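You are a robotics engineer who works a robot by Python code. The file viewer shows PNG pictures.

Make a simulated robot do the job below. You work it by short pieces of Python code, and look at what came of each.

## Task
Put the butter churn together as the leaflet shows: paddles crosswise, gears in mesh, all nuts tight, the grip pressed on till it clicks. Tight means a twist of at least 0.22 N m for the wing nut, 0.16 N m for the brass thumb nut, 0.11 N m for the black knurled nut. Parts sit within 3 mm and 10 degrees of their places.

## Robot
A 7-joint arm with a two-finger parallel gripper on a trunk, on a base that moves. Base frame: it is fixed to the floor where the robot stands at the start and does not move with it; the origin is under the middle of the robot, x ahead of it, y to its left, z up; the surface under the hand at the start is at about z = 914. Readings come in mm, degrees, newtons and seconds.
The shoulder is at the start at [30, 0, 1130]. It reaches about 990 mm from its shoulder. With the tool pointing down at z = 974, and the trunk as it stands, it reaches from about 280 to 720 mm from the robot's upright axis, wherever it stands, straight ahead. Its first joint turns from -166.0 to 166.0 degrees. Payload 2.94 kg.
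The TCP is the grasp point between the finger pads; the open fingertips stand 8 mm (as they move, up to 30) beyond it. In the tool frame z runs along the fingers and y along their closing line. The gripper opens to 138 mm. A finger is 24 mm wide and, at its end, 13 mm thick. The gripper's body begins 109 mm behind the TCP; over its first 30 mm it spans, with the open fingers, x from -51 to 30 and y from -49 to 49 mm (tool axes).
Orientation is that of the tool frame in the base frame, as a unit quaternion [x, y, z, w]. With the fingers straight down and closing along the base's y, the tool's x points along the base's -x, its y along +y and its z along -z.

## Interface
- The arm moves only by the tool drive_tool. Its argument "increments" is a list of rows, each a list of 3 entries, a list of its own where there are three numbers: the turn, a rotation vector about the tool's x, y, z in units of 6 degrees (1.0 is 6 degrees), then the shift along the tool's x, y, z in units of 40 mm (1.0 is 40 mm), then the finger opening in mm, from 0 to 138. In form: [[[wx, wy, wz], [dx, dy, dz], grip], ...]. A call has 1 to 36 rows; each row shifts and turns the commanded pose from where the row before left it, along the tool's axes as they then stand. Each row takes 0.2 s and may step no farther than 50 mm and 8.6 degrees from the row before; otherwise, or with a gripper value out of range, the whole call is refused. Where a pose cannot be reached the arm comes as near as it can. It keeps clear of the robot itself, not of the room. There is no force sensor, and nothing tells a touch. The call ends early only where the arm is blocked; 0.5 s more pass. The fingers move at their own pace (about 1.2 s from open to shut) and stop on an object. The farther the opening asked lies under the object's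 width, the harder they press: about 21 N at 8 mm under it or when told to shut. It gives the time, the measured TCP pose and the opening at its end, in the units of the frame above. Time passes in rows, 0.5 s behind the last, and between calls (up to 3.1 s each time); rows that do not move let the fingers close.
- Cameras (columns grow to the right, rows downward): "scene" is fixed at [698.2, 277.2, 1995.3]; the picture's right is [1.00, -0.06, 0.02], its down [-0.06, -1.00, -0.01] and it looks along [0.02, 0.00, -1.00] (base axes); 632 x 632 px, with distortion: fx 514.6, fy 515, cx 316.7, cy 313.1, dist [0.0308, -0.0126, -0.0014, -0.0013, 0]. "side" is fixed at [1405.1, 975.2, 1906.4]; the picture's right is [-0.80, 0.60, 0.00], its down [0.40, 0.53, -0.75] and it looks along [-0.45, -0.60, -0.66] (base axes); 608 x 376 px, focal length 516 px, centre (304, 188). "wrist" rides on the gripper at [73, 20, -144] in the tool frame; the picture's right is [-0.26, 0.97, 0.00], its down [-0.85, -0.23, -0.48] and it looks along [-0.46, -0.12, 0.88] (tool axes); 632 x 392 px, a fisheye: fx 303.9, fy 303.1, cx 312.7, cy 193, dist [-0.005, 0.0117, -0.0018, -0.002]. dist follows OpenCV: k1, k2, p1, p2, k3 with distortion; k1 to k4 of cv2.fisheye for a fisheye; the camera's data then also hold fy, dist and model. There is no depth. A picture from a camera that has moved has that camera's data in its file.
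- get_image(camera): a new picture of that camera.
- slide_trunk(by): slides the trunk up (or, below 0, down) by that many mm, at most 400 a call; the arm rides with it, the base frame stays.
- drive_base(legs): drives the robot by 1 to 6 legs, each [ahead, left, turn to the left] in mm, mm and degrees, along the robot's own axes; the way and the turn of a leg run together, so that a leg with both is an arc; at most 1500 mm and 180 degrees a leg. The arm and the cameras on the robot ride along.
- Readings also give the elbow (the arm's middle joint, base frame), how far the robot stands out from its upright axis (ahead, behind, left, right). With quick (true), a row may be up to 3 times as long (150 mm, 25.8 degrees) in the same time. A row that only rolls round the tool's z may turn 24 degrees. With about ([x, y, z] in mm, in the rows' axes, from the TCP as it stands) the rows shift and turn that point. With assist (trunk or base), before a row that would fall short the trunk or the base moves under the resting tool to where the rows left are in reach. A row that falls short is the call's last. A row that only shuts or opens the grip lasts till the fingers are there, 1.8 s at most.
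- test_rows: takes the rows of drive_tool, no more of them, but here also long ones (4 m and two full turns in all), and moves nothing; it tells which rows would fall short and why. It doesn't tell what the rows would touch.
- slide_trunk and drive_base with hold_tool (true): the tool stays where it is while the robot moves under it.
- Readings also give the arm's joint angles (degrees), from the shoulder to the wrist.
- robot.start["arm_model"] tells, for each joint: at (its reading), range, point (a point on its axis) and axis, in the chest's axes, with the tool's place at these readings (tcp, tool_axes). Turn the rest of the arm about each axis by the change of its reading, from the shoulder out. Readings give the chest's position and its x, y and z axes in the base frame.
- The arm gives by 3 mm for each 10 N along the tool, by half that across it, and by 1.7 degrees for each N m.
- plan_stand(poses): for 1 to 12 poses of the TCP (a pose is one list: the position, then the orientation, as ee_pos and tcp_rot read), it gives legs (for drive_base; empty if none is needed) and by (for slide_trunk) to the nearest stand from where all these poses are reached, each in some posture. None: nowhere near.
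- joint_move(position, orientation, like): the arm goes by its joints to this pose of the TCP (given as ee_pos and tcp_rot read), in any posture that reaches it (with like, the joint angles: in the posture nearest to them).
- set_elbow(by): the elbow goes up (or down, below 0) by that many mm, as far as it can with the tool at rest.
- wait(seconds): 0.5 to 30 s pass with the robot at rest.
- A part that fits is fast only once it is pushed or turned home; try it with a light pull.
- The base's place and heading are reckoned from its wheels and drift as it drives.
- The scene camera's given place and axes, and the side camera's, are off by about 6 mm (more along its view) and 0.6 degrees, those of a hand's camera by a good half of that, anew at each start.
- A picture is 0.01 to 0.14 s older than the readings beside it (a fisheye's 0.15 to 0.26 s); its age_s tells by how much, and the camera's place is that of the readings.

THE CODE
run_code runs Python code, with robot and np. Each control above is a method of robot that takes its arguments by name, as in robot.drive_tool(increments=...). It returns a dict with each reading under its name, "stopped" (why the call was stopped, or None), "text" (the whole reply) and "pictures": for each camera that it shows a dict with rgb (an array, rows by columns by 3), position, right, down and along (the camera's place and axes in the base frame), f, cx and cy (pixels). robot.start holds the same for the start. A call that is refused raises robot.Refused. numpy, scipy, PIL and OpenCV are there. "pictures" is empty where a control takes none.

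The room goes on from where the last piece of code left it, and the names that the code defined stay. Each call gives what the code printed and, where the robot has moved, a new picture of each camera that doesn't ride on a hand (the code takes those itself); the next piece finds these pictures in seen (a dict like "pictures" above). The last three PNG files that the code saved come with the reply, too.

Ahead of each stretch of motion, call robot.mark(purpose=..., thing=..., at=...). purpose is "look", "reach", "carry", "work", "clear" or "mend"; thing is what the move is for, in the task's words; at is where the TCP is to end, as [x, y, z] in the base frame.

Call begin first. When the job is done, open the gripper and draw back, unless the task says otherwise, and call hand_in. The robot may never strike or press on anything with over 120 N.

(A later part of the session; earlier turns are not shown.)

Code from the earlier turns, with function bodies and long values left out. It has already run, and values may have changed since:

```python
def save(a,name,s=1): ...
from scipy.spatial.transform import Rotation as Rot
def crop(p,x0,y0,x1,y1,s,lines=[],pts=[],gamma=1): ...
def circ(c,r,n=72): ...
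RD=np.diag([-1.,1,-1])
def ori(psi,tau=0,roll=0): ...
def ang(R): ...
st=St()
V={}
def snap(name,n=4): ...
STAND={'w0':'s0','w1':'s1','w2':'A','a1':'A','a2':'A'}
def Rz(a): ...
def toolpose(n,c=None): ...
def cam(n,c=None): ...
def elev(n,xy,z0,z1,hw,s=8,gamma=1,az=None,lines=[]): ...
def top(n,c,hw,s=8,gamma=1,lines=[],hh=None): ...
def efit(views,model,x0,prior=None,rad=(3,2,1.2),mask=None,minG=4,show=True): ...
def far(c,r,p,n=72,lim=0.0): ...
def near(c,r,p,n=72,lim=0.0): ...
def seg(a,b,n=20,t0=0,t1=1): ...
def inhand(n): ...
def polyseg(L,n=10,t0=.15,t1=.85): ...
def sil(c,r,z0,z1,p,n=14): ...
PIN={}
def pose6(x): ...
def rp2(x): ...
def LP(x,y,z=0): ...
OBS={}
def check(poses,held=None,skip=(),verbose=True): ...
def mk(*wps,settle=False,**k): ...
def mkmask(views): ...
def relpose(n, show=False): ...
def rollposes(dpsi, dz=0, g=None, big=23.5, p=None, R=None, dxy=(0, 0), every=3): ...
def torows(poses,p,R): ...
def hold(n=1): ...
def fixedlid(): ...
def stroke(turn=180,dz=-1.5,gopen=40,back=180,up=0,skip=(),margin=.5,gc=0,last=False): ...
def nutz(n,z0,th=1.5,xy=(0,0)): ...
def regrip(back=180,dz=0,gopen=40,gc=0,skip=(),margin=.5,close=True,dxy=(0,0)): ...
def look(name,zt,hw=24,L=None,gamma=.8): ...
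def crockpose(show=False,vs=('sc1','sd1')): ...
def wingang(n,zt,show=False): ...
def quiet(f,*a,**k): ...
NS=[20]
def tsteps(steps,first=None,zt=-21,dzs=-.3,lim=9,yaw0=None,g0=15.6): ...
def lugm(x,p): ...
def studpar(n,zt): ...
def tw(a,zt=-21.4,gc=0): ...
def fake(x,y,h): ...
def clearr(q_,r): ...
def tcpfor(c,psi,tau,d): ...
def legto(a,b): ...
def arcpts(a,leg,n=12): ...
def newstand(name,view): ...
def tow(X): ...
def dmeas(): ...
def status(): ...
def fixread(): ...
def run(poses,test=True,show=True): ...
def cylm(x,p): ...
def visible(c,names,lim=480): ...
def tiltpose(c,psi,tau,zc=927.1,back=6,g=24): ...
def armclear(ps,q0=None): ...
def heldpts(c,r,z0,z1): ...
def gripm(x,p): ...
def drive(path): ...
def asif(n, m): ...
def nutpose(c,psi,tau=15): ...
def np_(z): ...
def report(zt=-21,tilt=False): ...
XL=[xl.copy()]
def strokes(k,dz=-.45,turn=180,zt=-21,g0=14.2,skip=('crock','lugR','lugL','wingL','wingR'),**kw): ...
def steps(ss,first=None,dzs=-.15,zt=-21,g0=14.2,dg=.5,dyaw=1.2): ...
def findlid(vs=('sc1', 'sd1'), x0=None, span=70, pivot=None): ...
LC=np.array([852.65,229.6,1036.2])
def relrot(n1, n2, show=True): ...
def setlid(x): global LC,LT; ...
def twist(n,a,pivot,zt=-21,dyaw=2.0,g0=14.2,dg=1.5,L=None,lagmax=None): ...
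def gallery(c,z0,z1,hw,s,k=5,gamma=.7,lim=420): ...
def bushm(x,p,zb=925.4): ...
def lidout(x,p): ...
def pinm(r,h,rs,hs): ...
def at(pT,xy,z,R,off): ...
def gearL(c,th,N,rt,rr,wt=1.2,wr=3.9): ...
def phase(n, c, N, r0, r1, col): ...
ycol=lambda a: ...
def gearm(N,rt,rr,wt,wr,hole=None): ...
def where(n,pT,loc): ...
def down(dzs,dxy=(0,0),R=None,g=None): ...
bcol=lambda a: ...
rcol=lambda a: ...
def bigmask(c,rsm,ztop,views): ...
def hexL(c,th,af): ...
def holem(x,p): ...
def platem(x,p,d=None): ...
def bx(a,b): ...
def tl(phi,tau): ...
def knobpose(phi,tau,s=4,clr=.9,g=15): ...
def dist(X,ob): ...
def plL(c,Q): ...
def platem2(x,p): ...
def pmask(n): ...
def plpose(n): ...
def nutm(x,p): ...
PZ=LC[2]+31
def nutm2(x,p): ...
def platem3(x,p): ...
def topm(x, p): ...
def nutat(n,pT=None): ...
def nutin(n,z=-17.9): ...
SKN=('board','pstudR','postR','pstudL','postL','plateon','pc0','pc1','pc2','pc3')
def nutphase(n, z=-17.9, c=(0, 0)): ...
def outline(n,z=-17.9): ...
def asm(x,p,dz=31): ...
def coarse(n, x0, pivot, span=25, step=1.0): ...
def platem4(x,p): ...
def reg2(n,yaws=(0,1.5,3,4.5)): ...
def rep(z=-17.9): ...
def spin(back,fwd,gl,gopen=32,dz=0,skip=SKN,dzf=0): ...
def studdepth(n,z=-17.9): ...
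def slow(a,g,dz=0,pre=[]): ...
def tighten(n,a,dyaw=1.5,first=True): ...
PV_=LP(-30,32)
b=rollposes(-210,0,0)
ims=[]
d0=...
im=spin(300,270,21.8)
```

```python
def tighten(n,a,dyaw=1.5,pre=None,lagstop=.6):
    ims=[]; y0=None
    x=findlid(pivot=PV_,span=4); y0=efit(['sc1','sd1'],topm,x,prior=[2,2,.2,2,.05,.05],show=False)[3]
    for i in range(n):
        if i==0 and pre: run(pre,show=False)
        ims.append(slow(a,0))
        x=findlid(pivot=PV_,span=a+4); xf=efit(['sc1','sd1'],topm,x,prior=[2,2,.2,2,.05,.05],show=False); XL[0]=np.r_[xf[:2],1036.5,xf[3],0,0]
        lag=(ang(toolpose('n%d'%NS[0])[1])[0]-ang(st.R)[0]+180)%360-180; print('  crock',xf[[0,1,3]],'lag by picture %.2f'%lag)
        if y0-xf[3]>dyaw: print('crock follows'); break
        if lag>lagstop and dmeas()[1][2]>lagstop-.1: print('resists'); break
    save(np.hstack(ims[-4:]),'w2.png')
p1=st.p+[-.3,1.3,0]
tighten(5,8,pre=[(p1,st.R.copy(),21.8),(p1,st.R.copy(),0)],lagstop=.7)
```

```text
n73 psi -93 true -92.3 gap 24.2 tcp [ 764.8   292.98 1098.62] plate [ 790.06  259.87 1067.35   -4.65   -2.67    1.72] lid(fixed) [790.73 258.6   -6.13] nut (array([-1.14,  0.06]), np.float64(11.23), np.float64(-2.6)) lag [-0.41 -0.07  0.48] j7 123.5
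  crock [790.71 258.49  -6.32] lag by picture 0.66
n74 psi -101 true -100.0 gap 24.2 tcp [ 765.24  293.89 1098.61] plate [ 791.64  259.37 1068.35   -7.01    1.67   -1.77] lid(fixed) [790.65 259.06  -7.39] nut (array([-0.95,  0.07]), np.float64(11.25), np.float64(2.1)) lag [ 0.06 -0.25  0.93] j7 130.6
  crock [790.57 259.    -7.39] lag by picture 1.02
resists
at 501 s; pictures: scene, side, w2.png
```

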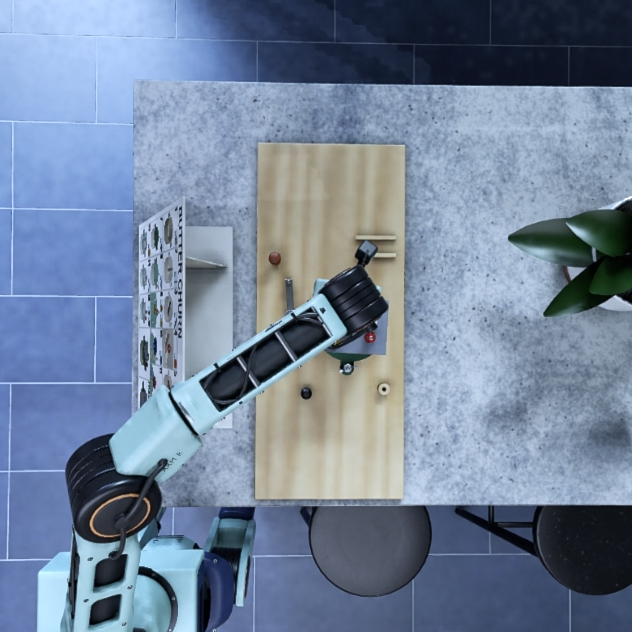

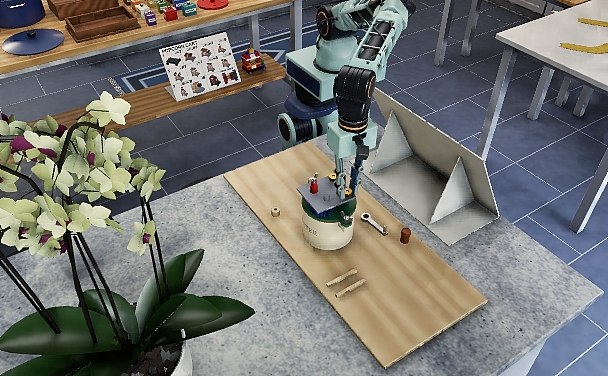

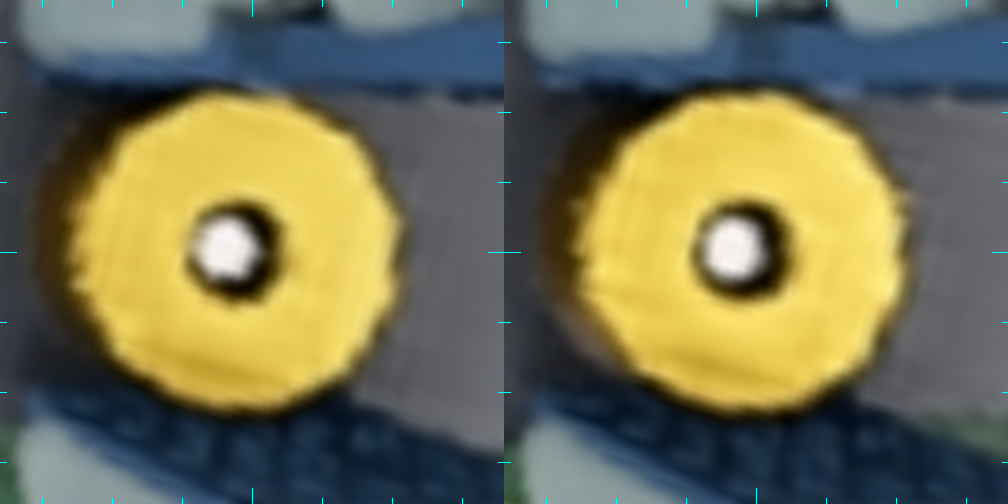

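```python
allv=[n for n in V if n in STAND and n not in('n57','v5b')]
rec=['x1','x2','x8','x9','y1','y2','x3','x4','x5','x6','n59','n60','n67','v7','v9','t3','t4','t6','q7','q8','u3','q1','o1','n2','n4']
vs=visible([678,317,932],rec,460); print([(n,int(np.linalg.norm(cam(n)['position']-[678,317,932])),np.round(cam(n)['position'])) for n in vs])
save(np.hstack([top(n,[678,315,933],22,8,gamma=.8,hh=55) for n in ['x1','x8','x9','y1','x3']]),'w.png')
save(np.vstack([elev(n,[678,315],915,975,60,9,gamma=.8,az=180) for n in ['x1','x2']]+[elev(cam('sd1'),[678,315],915,975,60,9,gamma=.8,az=180)]),'w2.png')
```

```text
[('x2', 207, array([ 682.,  444., 1096.])), ('x9', 208, array([ 623.,  433., 1096.])), ('n2', 216, array([ 739.,  330., 1139.])), ('x8', 229, array([ 622.,  433., 1121.])), ('x1', 232, array([ 683.,  444., 1127.])), ('q8', 326, array([ 774.,  267., 1240.])), ('n60', 332, array([ 803.,  290., 1239.])), ('n67', 333, array([ 805.,  289., 1240.])), ('x6', 335, array([ 804.,  289., 1241.])), ('y2', 335, array([ 752.,  219., 1244.])), ('n59', 339, array([ 817.,  276., 1239.])), ('t6', 341, array([ 803.,  201., 1228.])), ('y1', 344, array([ 752.,  220., 1254.])), ('x5', 346, array([ 714.,  168., 1242.])), ('x4', 348, array([ 715.,  168., 1245.])), ('x3', 355, array([ 714.,  169., 1254.])), ('t4', 356, array([ 804.,  201., 1245.])), ('t3', 405, array([ 802.,  202., 1300.]))]
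at 501 s; pictures: w.png, w2.png
```

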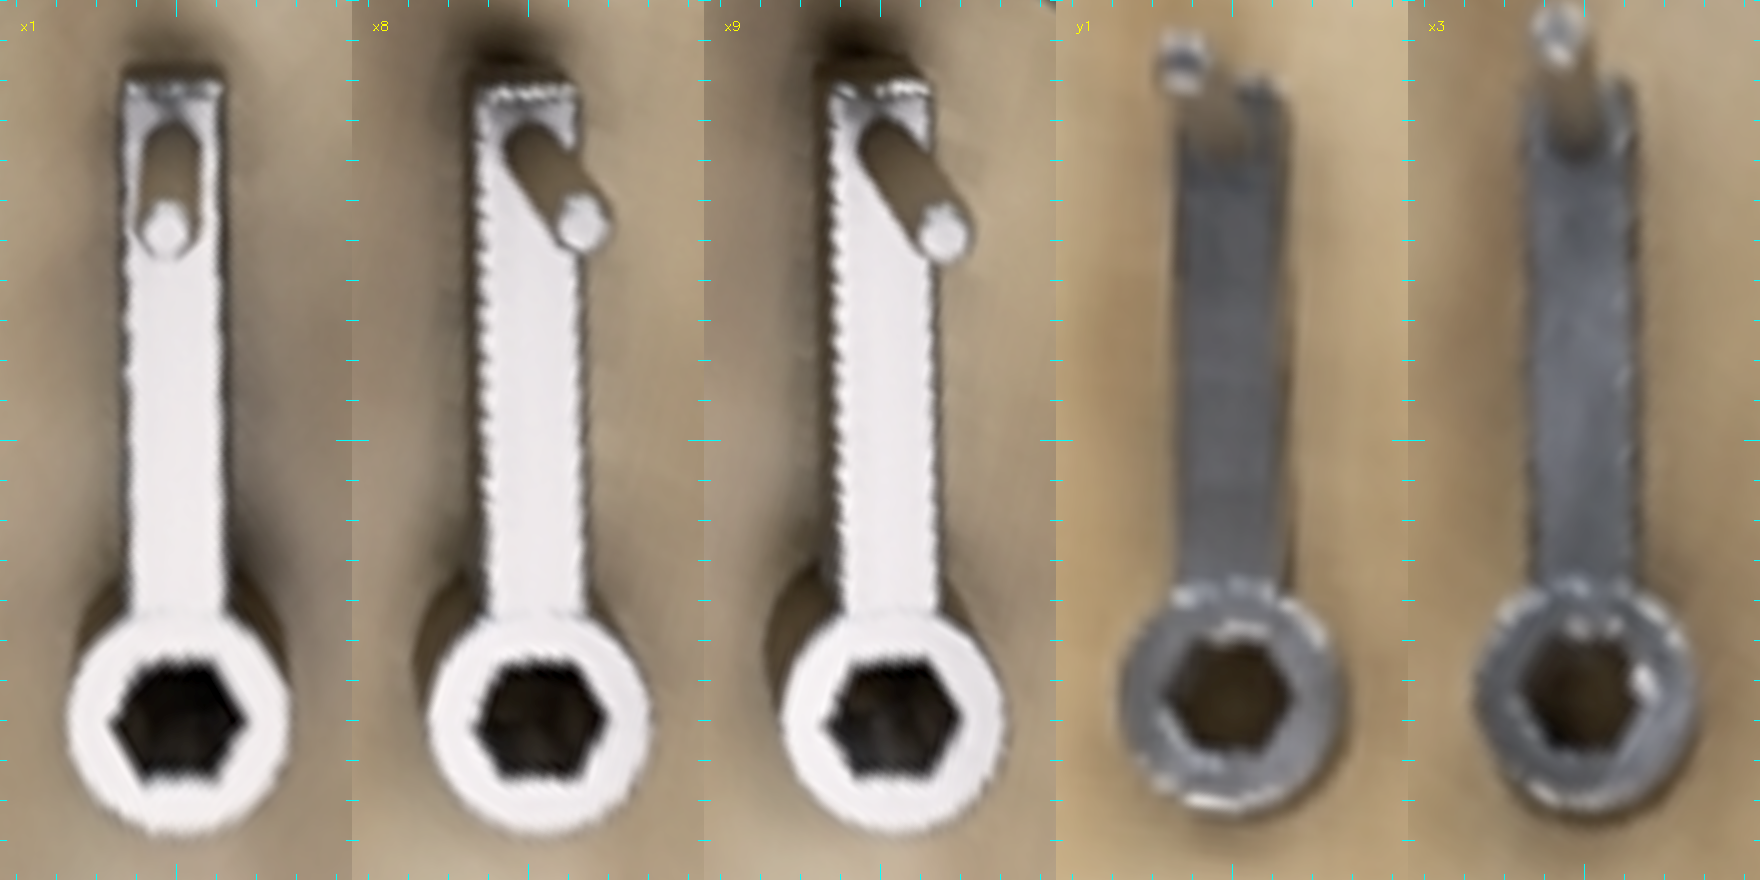

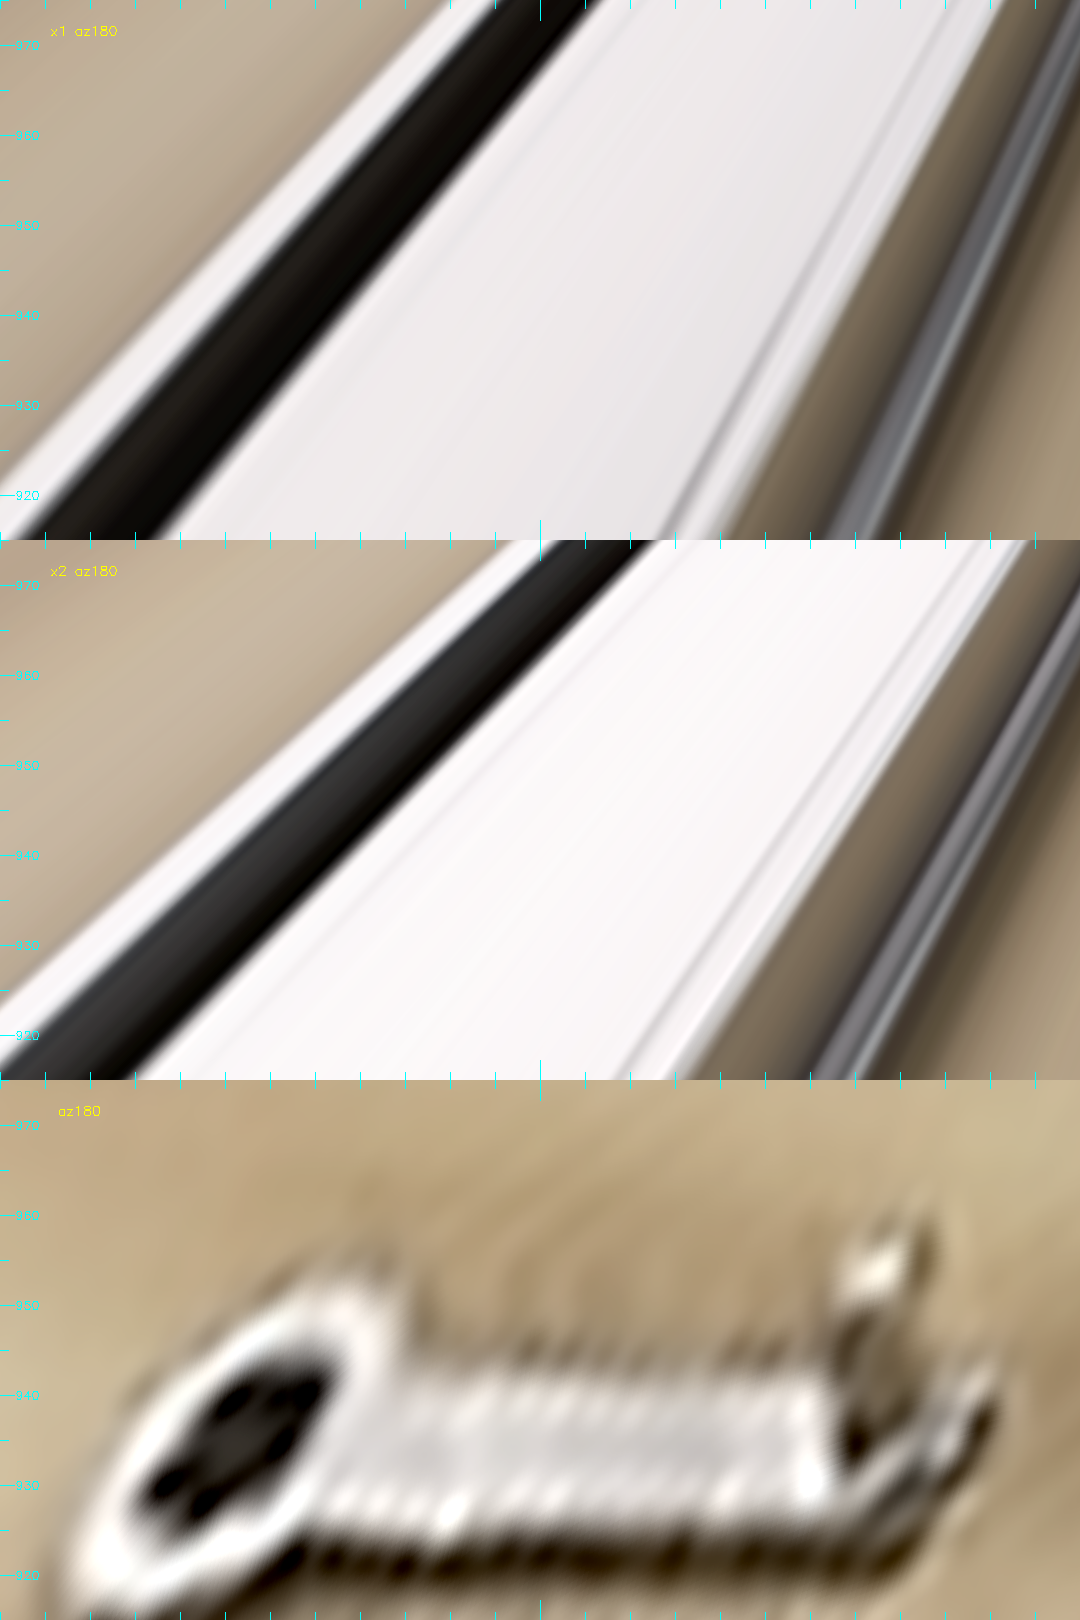

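```python
# crank frame: origin on the hub's axis at its underside, x along the arm
def crankm(x,p,d=None):
    c,Q=pose6(x); d=CD if d is None else d; pl=dict(position=Q.T@(p['position']-c)); hh,rh,af,w,ha,Lp,hp,rp,Le=d
    L,s=far(np.array([0,0,hh-.5]),rh,pl,64,0); out=[(L,s&~((L[:,0]>0)&(np.abs(L[:,1])<w+2)))]
    L,s=near(np.array([0,0,.4]),rh,pl,64,.3); out.append((L,s&~((L[:,0]>0)&(np.abs(L[:,1])<w+3))))
    out+=polyseg(hexL([0,0,hh],30,af),7,.2,.8)
    for s in(1,-1): out.append(seg([20,s*w,(.4 if s*pl['position'][1]>w else ha-.4)],[Lp-16,s*w,(.4 if s*pl['position'][1]>w else ha-.4)],20))
    out+=sil([Lp,0],rp,ha+2,hp-2,pl,10)+[circ([Lp,0,hp],rp-1,16),near(np.array([Lp,0,ha]),rp,pl,24,.3)]
    return [(l[0]@Q.T+c,l[1]) if isinstance(l,tuple) else l@Q.T+c for l in out]
CD=np.array([10,14,14.6,6.5,6,70,26,3.8,77.])
CV=['x1','x8','x9','x2','y1','x3','n60','x6']
x=efit(CV,lambda x,p:crankm(np.r_[x[:2],925.4,x[2],0,0],p,np.r_[x[3:],77]),np.r_[678.2,281.5,90.7,CD[:8]],prior=[2,2,2,3,1,1,1,3,2,4,1],mask=mkmask(CV),show=False,rad=(3,3,2,1.2)); print(x)
CX=np.r_[x[:2],925.4,x[2],0,0]; CD=np.r_[x[3:],77]
def crL(x,p): return [l[0] if isinstance(l,tuple) else l for l in crankm(x,p)]
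save(np.hstack([top(n,[678,315,933],22,8,gamma=.8,hh=55,lines=crL(CX,cam(n))) for n in ['x1','x8','y1','n60']]),'w.png')
```

```text
[678.32 282.41  90.62  10.47  13.84  15.18   5.54  10.6   70.57  30.47   3.76]
at 501 s; pictures: w.png
```

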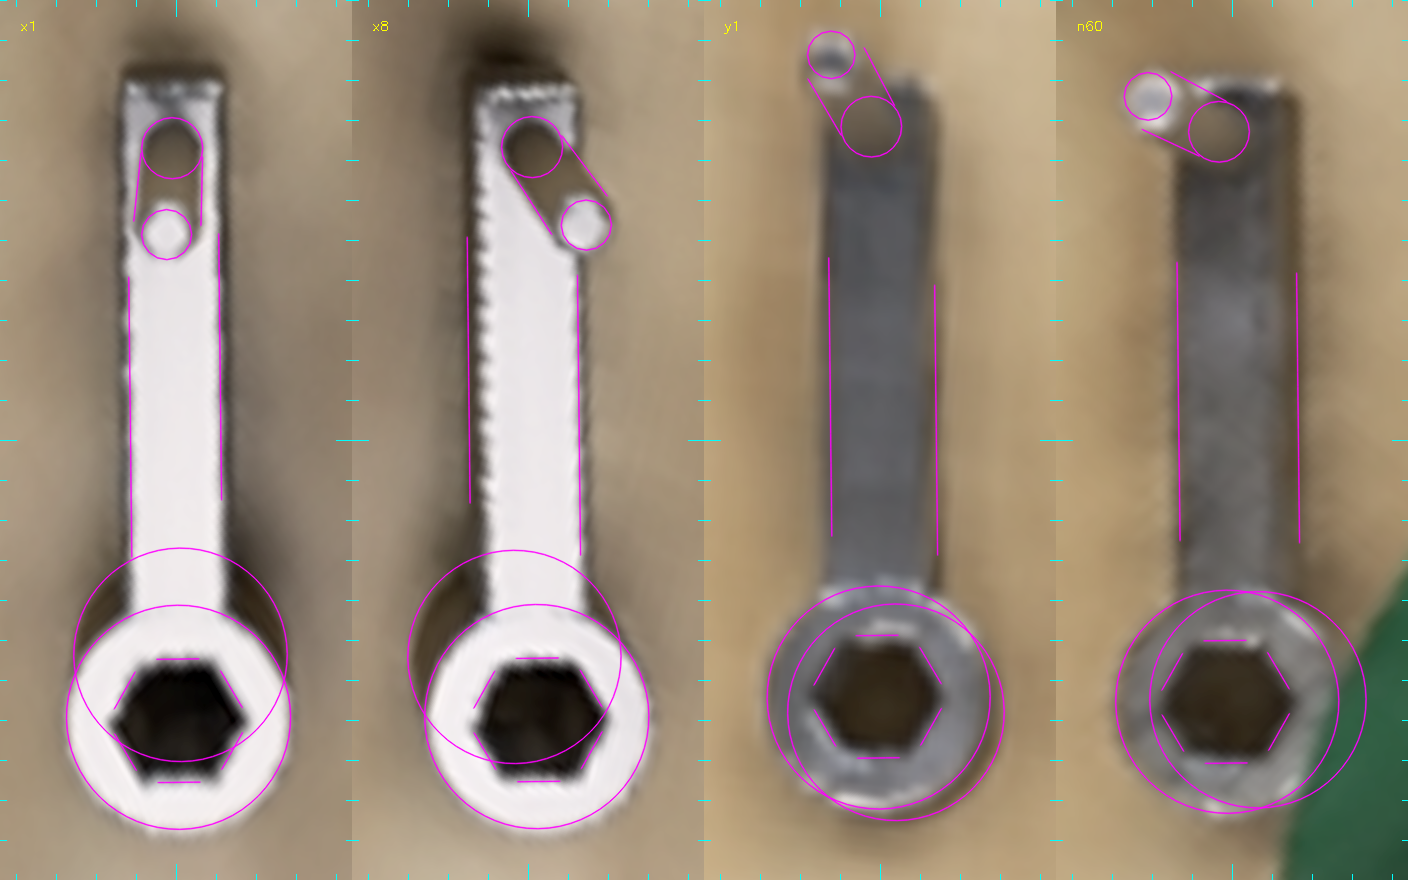

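```python
x=efit(['n73','n74','sc1','sd1'][1:],asm,XL[0],prior=[2,2,.2,2,.05,.05],mask=mkmask(['n74','sc1','sd1']),show=False); print(x,XL[0])
setlid([790.6,259.0,1036.5,-7.7,0,0])
def topobs():
    TP=LP(*PIN['tall'])
    OBS.update(redon=(*TP[:2],27.5,LC[2]+23),sleeve=(*TP[:2],8.8,LC[2]+50),hexon=(*TP[:2],8.1,LC[2]+60),plateon=(*LP(10,0)[:2],55,PZ),knobon=(*LP(22,22)[:2],7.5,PZ+12),nutR=(*LP(-30,-32)[:2],12,PZ+12.5),nutL=(*LP(-30,32)[:2],12,PZ+12.5))
    for i,(a,b) in enumerate([(-30,36),(-30,-36),(50,36),(50,-36)]): OBS['pc%d'%i]=(*LP(a,b)[:2],19.5,PZ)
topobs()
cc,Qc=pose6(CX); OBS.update(crankhub=(*cc[:2],14,935.8),crankpin=(*(cc+Qc@[70.3,0,0])[:2],4,956))
pG=cc+Qc@[30,0,0]; pG[2]=956.8; RG=ori(CX[3]); print(pG)
sv=st.last; g0=st.g; st.last=dict(sv,finger_gap=32); st.g=32
W=[(st.p+[0,0,24],ori(-92),32),([715,305,1130],ori(-20),32),([680,312,1085],ori(35),26),([677,313,1020],ori(75),26),(pG+[0,0,22],RG,26)]
ps=mk(*W,settle=True,wv=8.3); check(ps,skip=('board','plateon','pc0')); armclear(ps); print(len(ps))
check(ps+[(pG,RG,26)],skip=('board','nutL','pstudL'))
st.last=sv; st.g=g0
TP=LP(*PIN['tall']); pP=TP+Rz(200)@[30,0,0]; pP[2]=LC[2]+50+31.4
L=[(w[0],w[1],26.) for w in W]+[(pG,RG,26.),(pG+[0,0,150],ori(130),0.),(pP+[-40,20,40],ori(180),0.),(pP+[0,0,25],ori(200),0.),(pP,ori(200),0.)]
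print(robot.test_rows(increments=torows([(np.array(a,float),b,c) for a,b,c in L],st.p,st.R))['text'])
```

```text
[ 791.42  259.04 1036.57   -6.17    0.02   -0.12] [ 790.57  259.   1036.5    -7.39    0.      0.  ]
[677.99 312.4  956.8 ]
clearance: nutL 2.5@1, pstudL 11.4@1, crock 12.9@27, crankhub 15.7@26, knobon 17.2@1, postL 19.0@1 of 27
arm axis to leaflet 161.0 max reach 654 end q [ 13.  52. -21.  76.  20.  55. -42.]
27
clearance: crankhub 8.2@28, crock 10.5@28, plateon 13.5@1, pc0 13.5@1, knobon 17.2@1, postL 19.0@1 of 28
every row is in reach
at 501 s; pictures: scene, side
```

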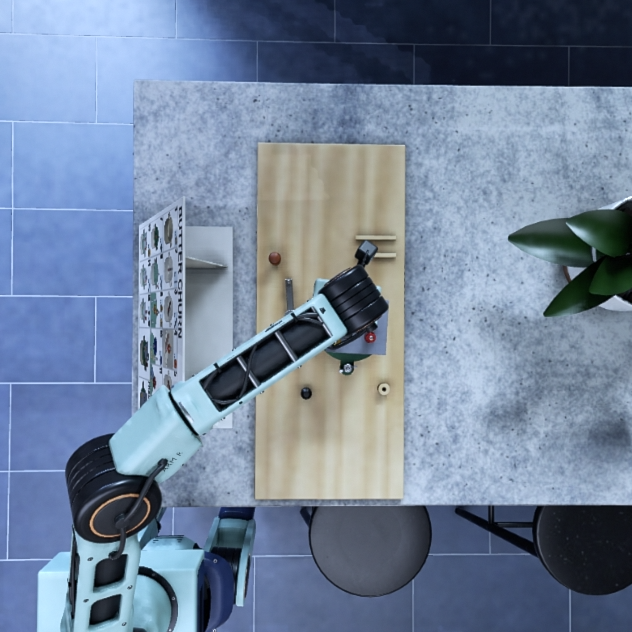

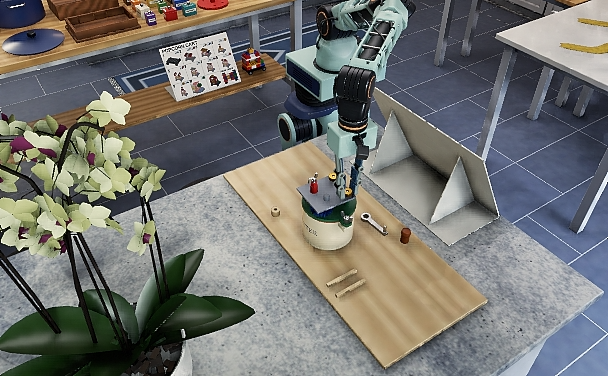

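```python
robot.mark(purpose='clear',thing='brass thumb nut',at=(st.p+[0,0,24]).round(1).tolist())
run([(st.p.copy(),st.R.copy(),32)]*2,test=False)
robot.mark(purpose='reach',thing='crank',at=pG.round(1).tolist())
off=np.array([.6,-1.,-.5]); W[-1]=(pG-off+[0,0,22],RG,26)
ps=mk(*W,settle=True,wv=8.3); ps+=[ps[-1]]; assert check(ps,skip=('board','plateon','pc0'))>1.5; run(ps)
snap('y3'); reg2('y3',(0,-1.5)); t_,R_=toolpose('y3')
x=efit(['y3'],crankm,CX,prior=[2,2,.05,2,.05,.05],mask=mkmask(['y3'])); print(x,t_,ang(R_))
save(crop(cam('y3'),100,0,532,330,3,gamma=.8,lines=crL(x,cam('y3'))),'w.png')
```

```text
t 501.8 cmd [ 763.51  295.34 1100.18] [-101.   -0.    0.] | meas-cmd [ 0.2   0.4  -0.28] [0.09 0.07 0.52] gap 32.3 q [8.4, 59.6, -58.4, 59.7, 47.8, 82.3, 131.2] up 3.0
clearance: nutL 2.5@1, pstudL 11.4@1, crock 14.0@27, crankhub 16.4@26, knobon 17.2@1, postL 19.0@1 of 28
t 507.5 cmd [677.39 313.4  979.3 ] [90.62 -0.    0.  ] | meas-cmd [-0.2  -0.96 -0.2 ] [0.   0.   0.26] gap 26.1 q [13.0, 52.8, -22.0, 75.9, 21.1, 55.5, -43.1] up 3.0
y3 cam in cmd tool [  68.94   24.64 -142.3 ]
y3 matches (15, 0) true-cmd [ 0.86 -1.27 -1.05] [-0.08  0.01  0.28]
  v0 c0 n21 med 0.36 mad 0.52;  v0 c1 n26 med 0.12 mad 0.13;  v0 c2 n7 med 0.15 mad 0.15;  v0 c3 n7 med -0.31 mad 0.31;  v0 c4 n7 med -0.76 mad 0.76;  v0 c5 n7 med -0.50 mad 0.50;  v0 c6 n7 med -0.16 mad 0.16;  v0 c7 n7 med -0.21 mad 0.21;  v0 c8 n15 med 0.99 mad 0.99;  v0 c9 n18 med -0.13 mad 0.24;  v0 c10 n9 med -0.24 mad 0.50;  v0 c11 n10 med 0.19 mad 0.19;  v0 c12 n13 med -0.40 mad 0.55;  v0 c13 n5 med 1.14 mad 1.14;
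fit [677.99 282.06 925.39  90.67   0.03  -0.02] +- [0.04 0.04 0.04 0.05 0.04 0.04]
[677.99 282.06 925.39  90.67   0.03  -0.02] [678.25 312.14 978.25] [90.9  -0.08  0.01]
at 508 s; pictures: scene, side, w.png
```

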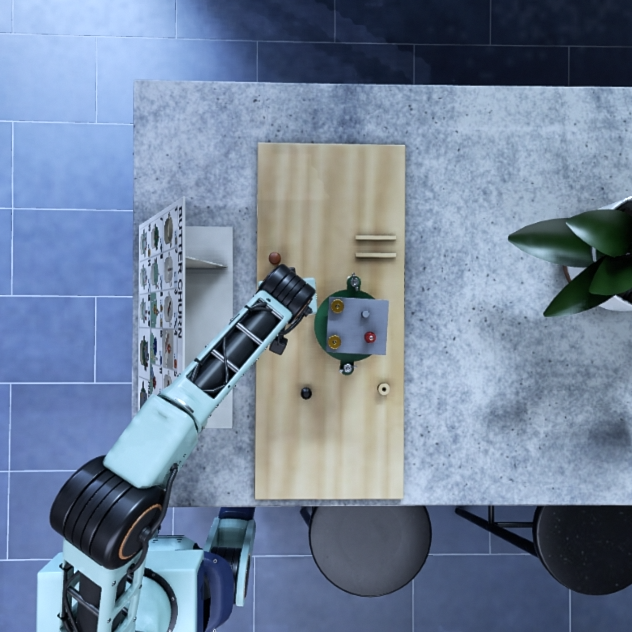

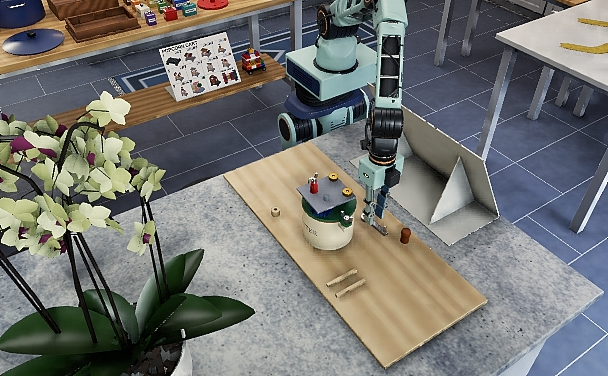

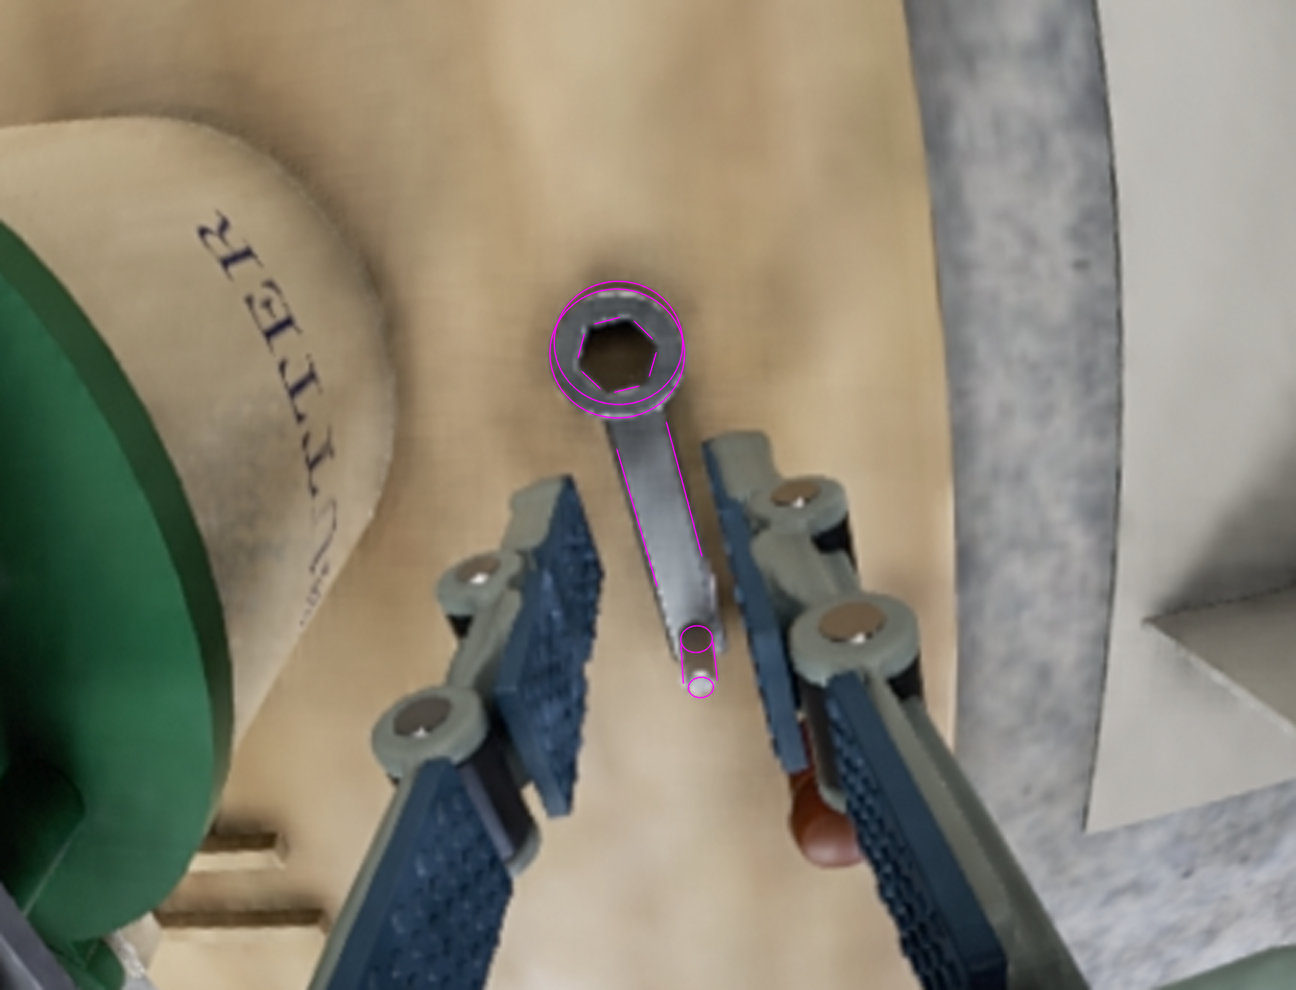

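```python
pc=st.p+[-.55,0,-21.3]; R_=st.R.copy()
ps=[(pc+[0,0,15],R_,26),(pc+[0,0,7],R_,26),(pc+[0,0,2],R_,26),(pc,R_,26),(pc,R_,26),(pc,R_,0),(pc,R_,0)]
check(ps,skip=()); run(ps)
snap('y4'); reg2('y4',(0,)); t_,R_=toolpose('y4')
CD[3]=6.2; CD[2]=14.8
x=efit(['y4'],crankm,x,prior=[2,2,.05,2,.05,.05],mask=mkmask(['y4'])); print(x,t_,ang(R_))
c1,Q1=pose6(x); cT=R_.T@(c1-t_); cQ=R_.T@Q1; print(cT)
save(crop(cam('y4'),220,60,420,280,4,gamma=.8,lines=crL(x,cam('y4'))),'w.png')
```

```text
clearance: board 3.0@4, crankhub 5.0@5, crock 12.2@3, pc0 20.2@4, crankpin 22.4@5, plateon 23.9@4 of 7
t 509.5 cmd [676.84 313.4  958.  ] [90.62 -0.    0.  ] | meas-cmd [-0.45 -1.77 -2.4 ] [-0.16 -0.    0.26] gap 14.0 q [13.3, 54.7, -21.3, 76.0, 21.6, 53.4, -43.3] up 3.0
y4 cam in cmd tool [  69.94   24.8  -143.7 ]
y4 matches (5, 0) true-cmd [ 0.7  -1.71 -1.13] [-0.13 -0.01  0.22]
  v0 c0 n19 med 0.67 mad 0.67;  v0 c1 n25 med 0.10 mad 0.11;  v0 c2 n6 med 0.86 mad 0.86;  v0 c3 n7 med -0.02 mad 0.02;  v0 c4 n7 med -0.30 mad 0.30;  v0 c5 n7 med -0.08 mad 0.17;  v0 c6 n7 med -0.08 mad 0.08;  v0 c7 n7 med -0.17 mad 0.17;  v0 c9 n1 med -1.11 mad 1.11;  v0 c10 n10 med 0.01 mad 0.12;  v0 c12 n5 med -0.74 mad 0.74;  v0 c13 n1 med 0.52 mad 0.52;
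fit [677.87 282.09 925.4   90.7    0.04  -0.02] +- [0.03 0.03 0.04 0.05 0.04 0.04]
[677.87 282.09 925.4   90.7    0.04  -0.02] [677.54 311.7  956.87] [90.84 -0.13 -0.01]
[29.53  0.11 31.53]
at 510 s; pictures: scene, side, w.png
```

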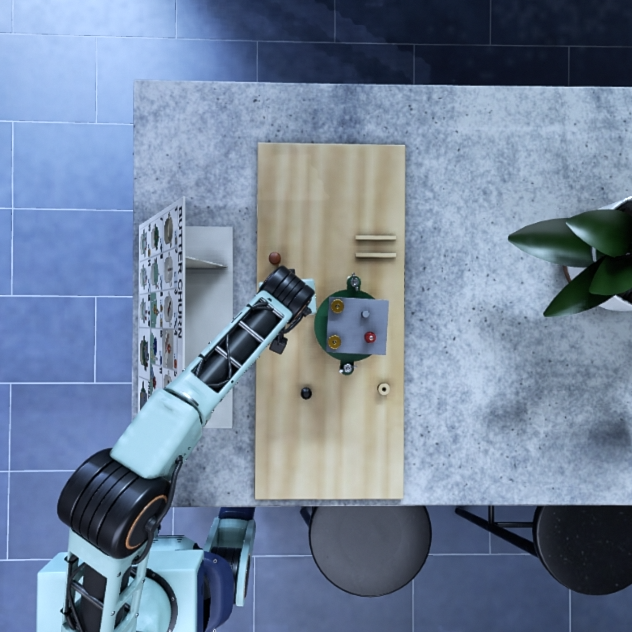

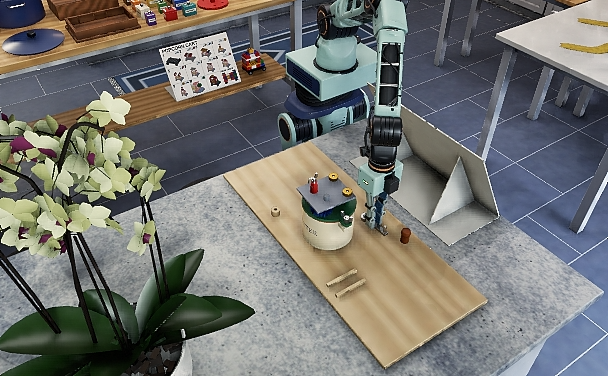

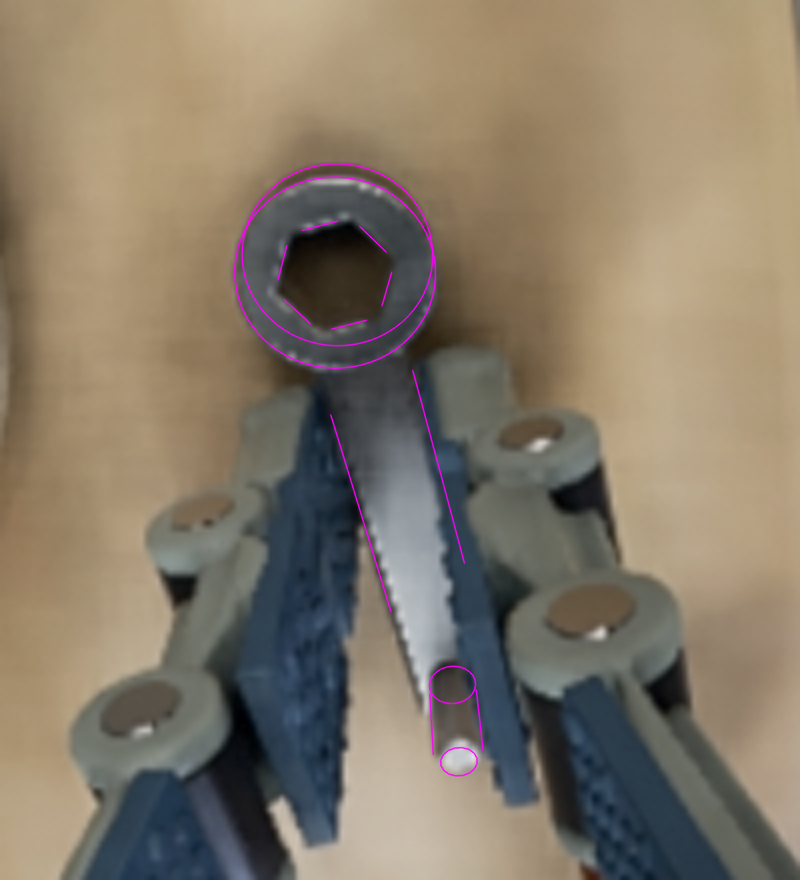

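```python
def hexm(x,p): return polyseg(hexL([x[0],x[1],LC[2]+59.3],x[2]+30,x[3]),7,.15,.85)
TP=LP(*PIN['tall'])
for n in('y1','y2','n67','n66','n60'):
    print(n,efit([n],hexm,[821.3,235.8,21,14],prior=[1,1,5,.5],mask=mkmask([n]),show=False))
ims=[top(n,[821.3,235.8,LC[2]+59.3],13,14,gamma=.7,lines=[hexL([821.3,235.8,LC[2]+59.3],51.3,14)]) for n in('y1','y2','n67','n60')]
save(np.hstack(ims),'w.png')
for k_ in('crankhub','crankpin'): OBS.pop(k_,None)
Xc=np.vstack([circ([0,0,0],14,20),circ([0,0,10],14,20),seg([14,7,0],[78,7,0],12),seg([14,-7,0],[78,-7,0],12),circ([70,0,30],4,6)]); HC=Xc@cQ.T+cT
RP=Rz(200)@cQ.T; print(ang(RP))
off=np.array([.4,-1,0]); pH=at(cT,TP,1112,RP,off)
W=[(st.p+[-1,0,35],ori(96),0),([680,308,1070],ori(125),0),([705,290,1132],ori(155),0),([760,248,1152],ori(185),0),(pH+[-4,3,5],ori(198),0),(pH,RP,0,12)]
ps=mk(*W,settle=True); check(ps,HC,skip=('board',)); armclear(ps); print(robot.test_rows(increments=torows(ps,st.p,st.R))['text'])
```

```text
y1 [821.25 236.43  17.84  14.17]
y2 [821.14 236.34  18.63  14.11]
n67 [821.72 234.92  16.37  14.17]
n66 [821.82 234.94  18.37  13.84]
n60 [821.82 235.14  20.49  13.98]
[-159.85   -0.09    0.01]
clearance: tall 10.5@16, crock 13.1@6, hexon 16.2@17, plateon 17.9@8, nutL 19.1@9, pc0 19.4@8 of 18
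arm axis to leaflet 159.0 max reach 627 end q [  38.   39.   -3.   68.    2.   72. -154.]
every row is in reach
at 510 s; pictures: scene, side, w.png
```

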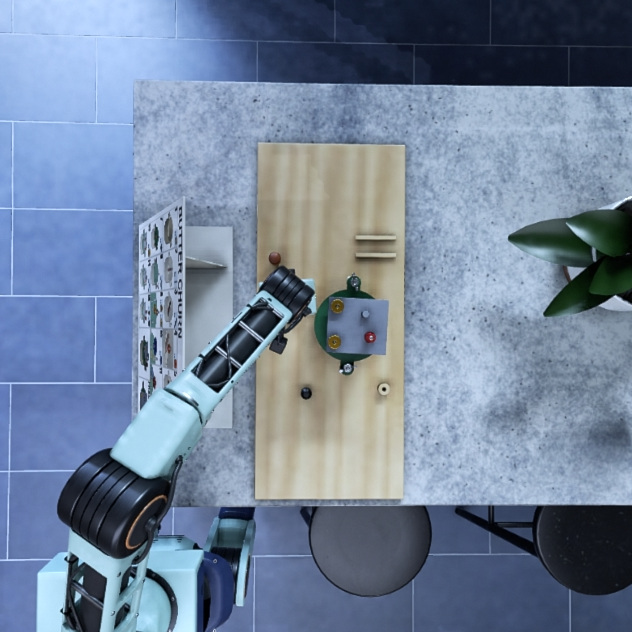

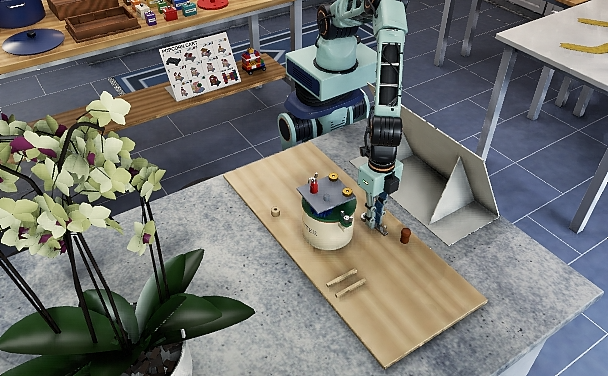

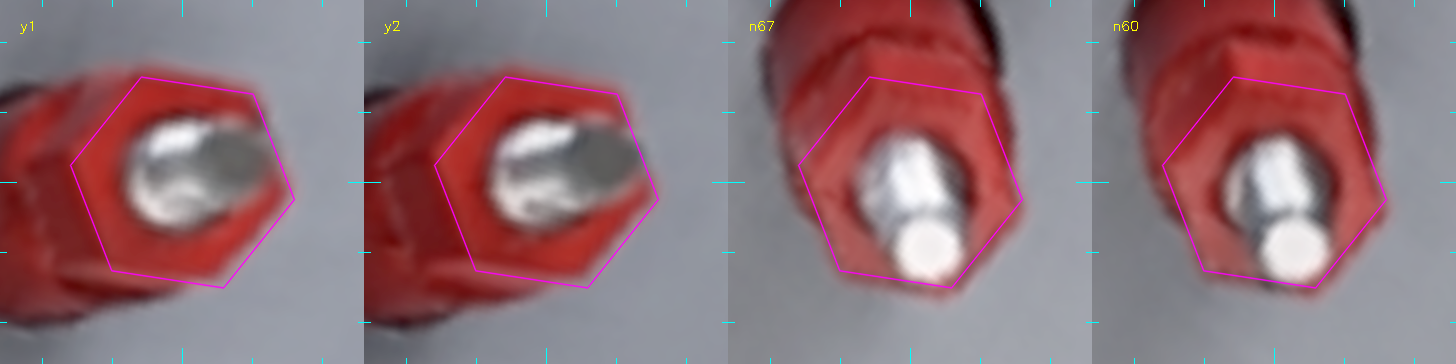

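```python
RP=Rz(199)@cQ.T; pH=at(cT,TP,1112,RP,off)
robot.mark(purpose='carry',thing='crank',at=at(cT,TP,LC[2]+50,RP,0*off).round(1).tolist())
W=[(st.p+[-1,0,35],ori(96),0),([680,308,1070],ori(125),0),([705,290,1132],ori(155),0),([760,248,1152],ori(185),0),(pH+[-4,3,5],ori(197),0),(pH,RP,0,12),(pH-[0,0,12],RP,0,8)]
ps=mk(*W,settle=True); ps+=[ps[-1]]; check(ps,HC,skip=('board',)); run(ps)
snap('y5'); reg2('y5',(0,-1.5)); t_,R_=toolpose('y5'); print('hub',t_+R_@cT,ang(R_))
x0=np.r_[t_+R_@cT,Rot.from_matrix(R_@cQ).as_euler('ZYX',degrees=True)]
xc_=efit(['y5'],crankm,x0,prior=[2,2,.5,2,2,.3],mask=mkmask(['y5']),show=False); print(x0,xc_)
xp=efit(['y5'],platem4,[791,258.7,1068,-6.3,0,0],prior=[2,2,.5,2,.3,.3],mask=mkmask(['y5']),show=False); print(xp)
save(np.hstack([crop(cam('y5'),150,0,500,300,3,gamma=.8),top('y5',np.r_[TP[:2],LC[2]+59.3],18,25,gamma=.7,lines=[hexL(np.r_[TP[:2],LC[2]+59.3],49,14),circ(np.r_[TP[:2],LC[2]+70],2.3)])]),'w.png')
```

```text
clearance: hexon 6.0@18, tall 8.9@16, crock 13.7@6, sleeve 14.1@18, plateon 17.9@8, nutL 19.2@8 of 20
t 513.6 cmd [ 792.44  227.3  1131.49] [-160.85   -0.09    0.01] | meas-cmd [ 0.36  0.19 -1.49] [-0.09 -0.16  0.27] gap 14.0 q [38.5, 39.9, -2.2, 69.1, 1.3, 70.9, -152.9] up 3.0
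y5 cam in cmd tool [  69.09   13.46 -144.1 ]
y5 matches (117, 0) true-cmd [ 1.   -1.56 -0.94] [ 0.02 -0.07  0.14]
hub [ 821.44  235.41 1099.1 ] [-160.71   -0.16    0.02]
[ 821.44  235.41 1099.1  -160.86    0.07    0.  ] [ 821.48  235.62 1099.45 -160.97    1.5    -0.22]
[ 790.66  258.3  1068.34   -6.37    0.14    0.12]
at 514 s; pictures: scene, side, w.png
```

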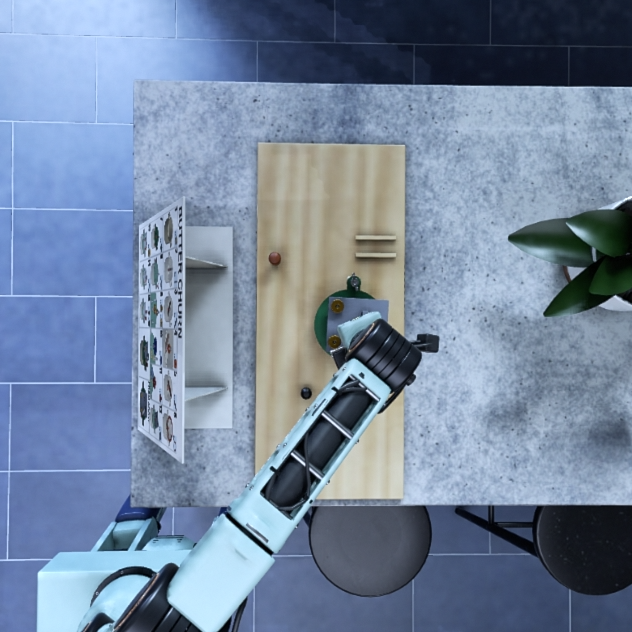

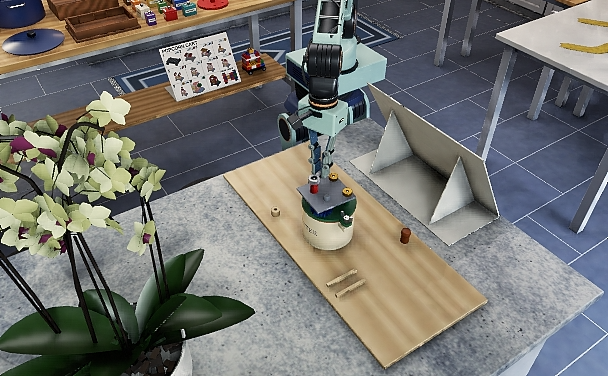

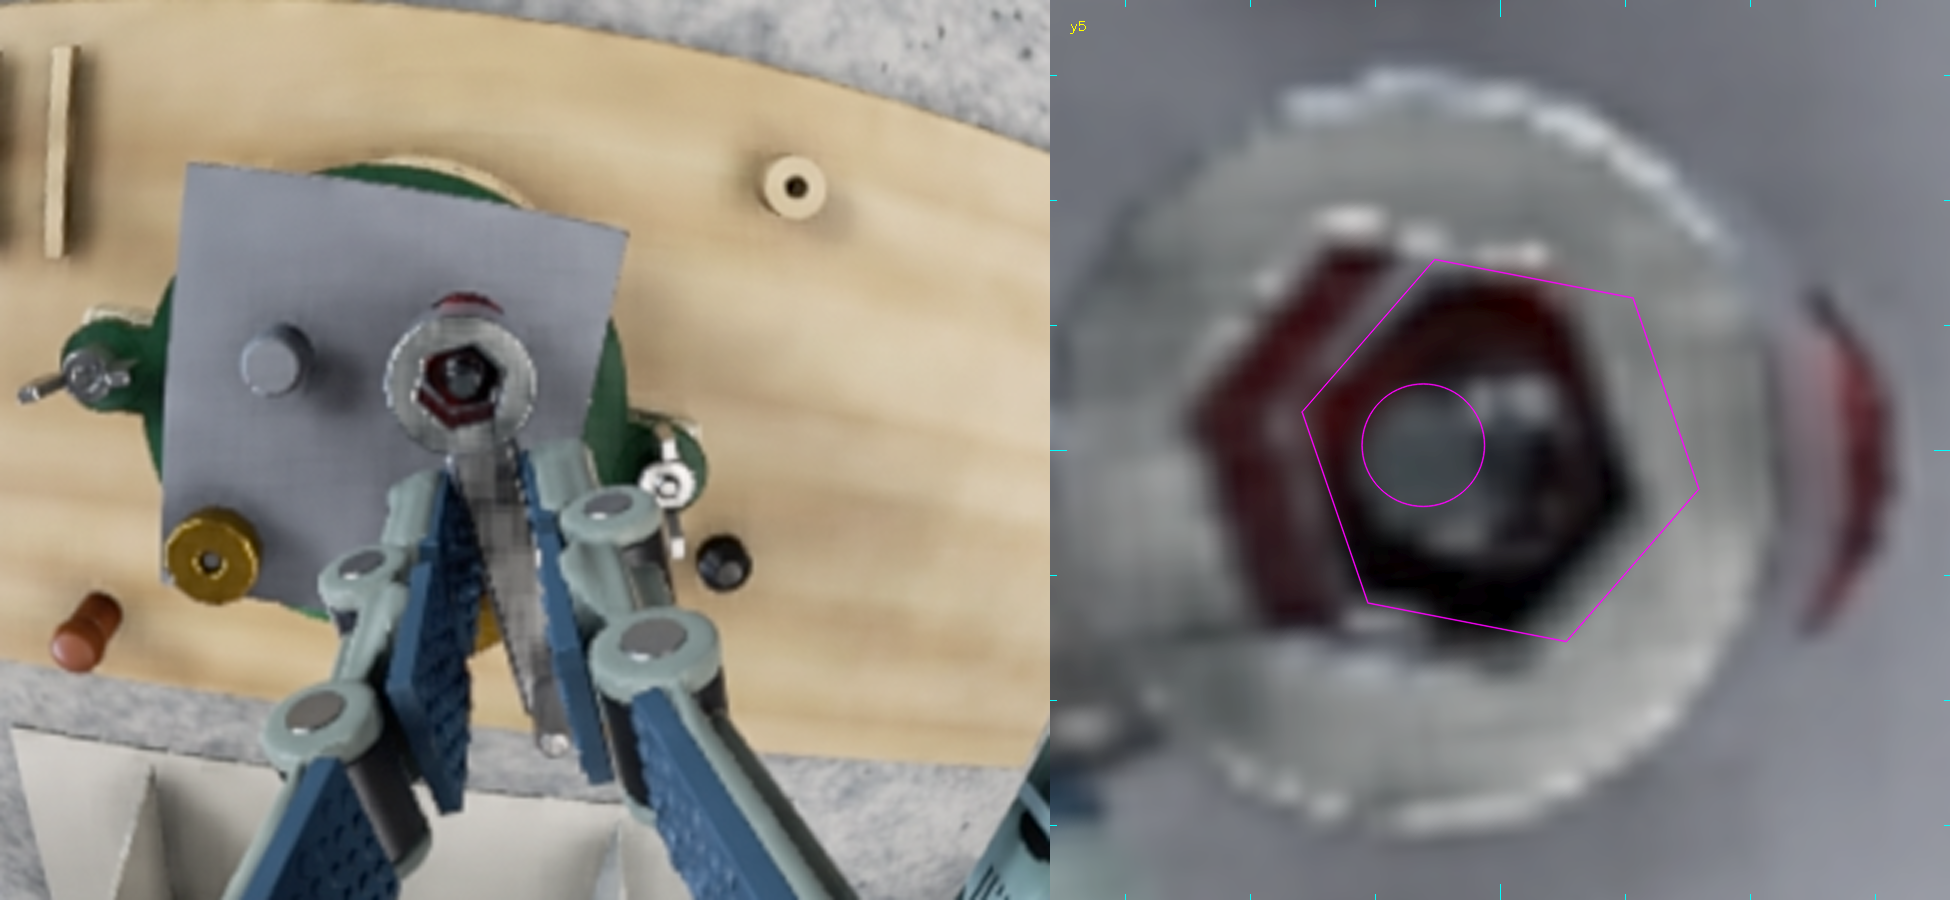

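```python
p=st.p+[-.6,-.25,0]; run([(p-[0,0,d],st.R,0) for d in(1,3,5,6.5,6.5,6.5)])
def crk(n):
    snap(n); reg2(n,(0,)); t_,R_=toolpose(n); x0=np.r_[t_+R_@cT,Rot.from_matrix(R_@cQ).as_euler('ZYX',degrees=True)]
    xc_=efit([n],crankm,x0,prior=[2,2,.5,2,2,.3],mask=mkmask([n]),show=False); print(x0,xc_)
    print('plate',efit([n],platem4,[790.7,258.3,1068.3,-6.3,0,0],prior=[2,2,.5,2,.3,.3],mask=mkmask([n]),show=False))
crk('y6')
save(np.hstack([top(inhand(n),RD@(cT-[0,0,10]),18,18,gamma=.7) for n in('y5','y6')]),'w.png')
```

```text
t 514.9 cmd [ 791.84  227.05 1124.99] [-160.85   -0.09    0.01] | meas-cmd [ 1.86 -1.06 -1.69] [-0.09 -0.16  0.27] gap 14.0 q [38.6, 40.1, -2.1, 69.8, 1.3, 69.9, -152.9] up 3.0
y6 cam in cmd tool [  68.19   13.62 -143.51]
y6 matches (112, 0) true-cmd [ 1.56 -1.43 -0.78] [ 0.04 -0.09  0.13]
[ 821.41  235.29 1092.77 -160.87    0.1    -0.01] [ 821.58  235.23 1092.67 -161.      0.65   -0.01]
plate [ 790.6   258.33 1068.28   -6.21    0.07   -0.11]
at 515 s; pictures: scene, side, w.png
```

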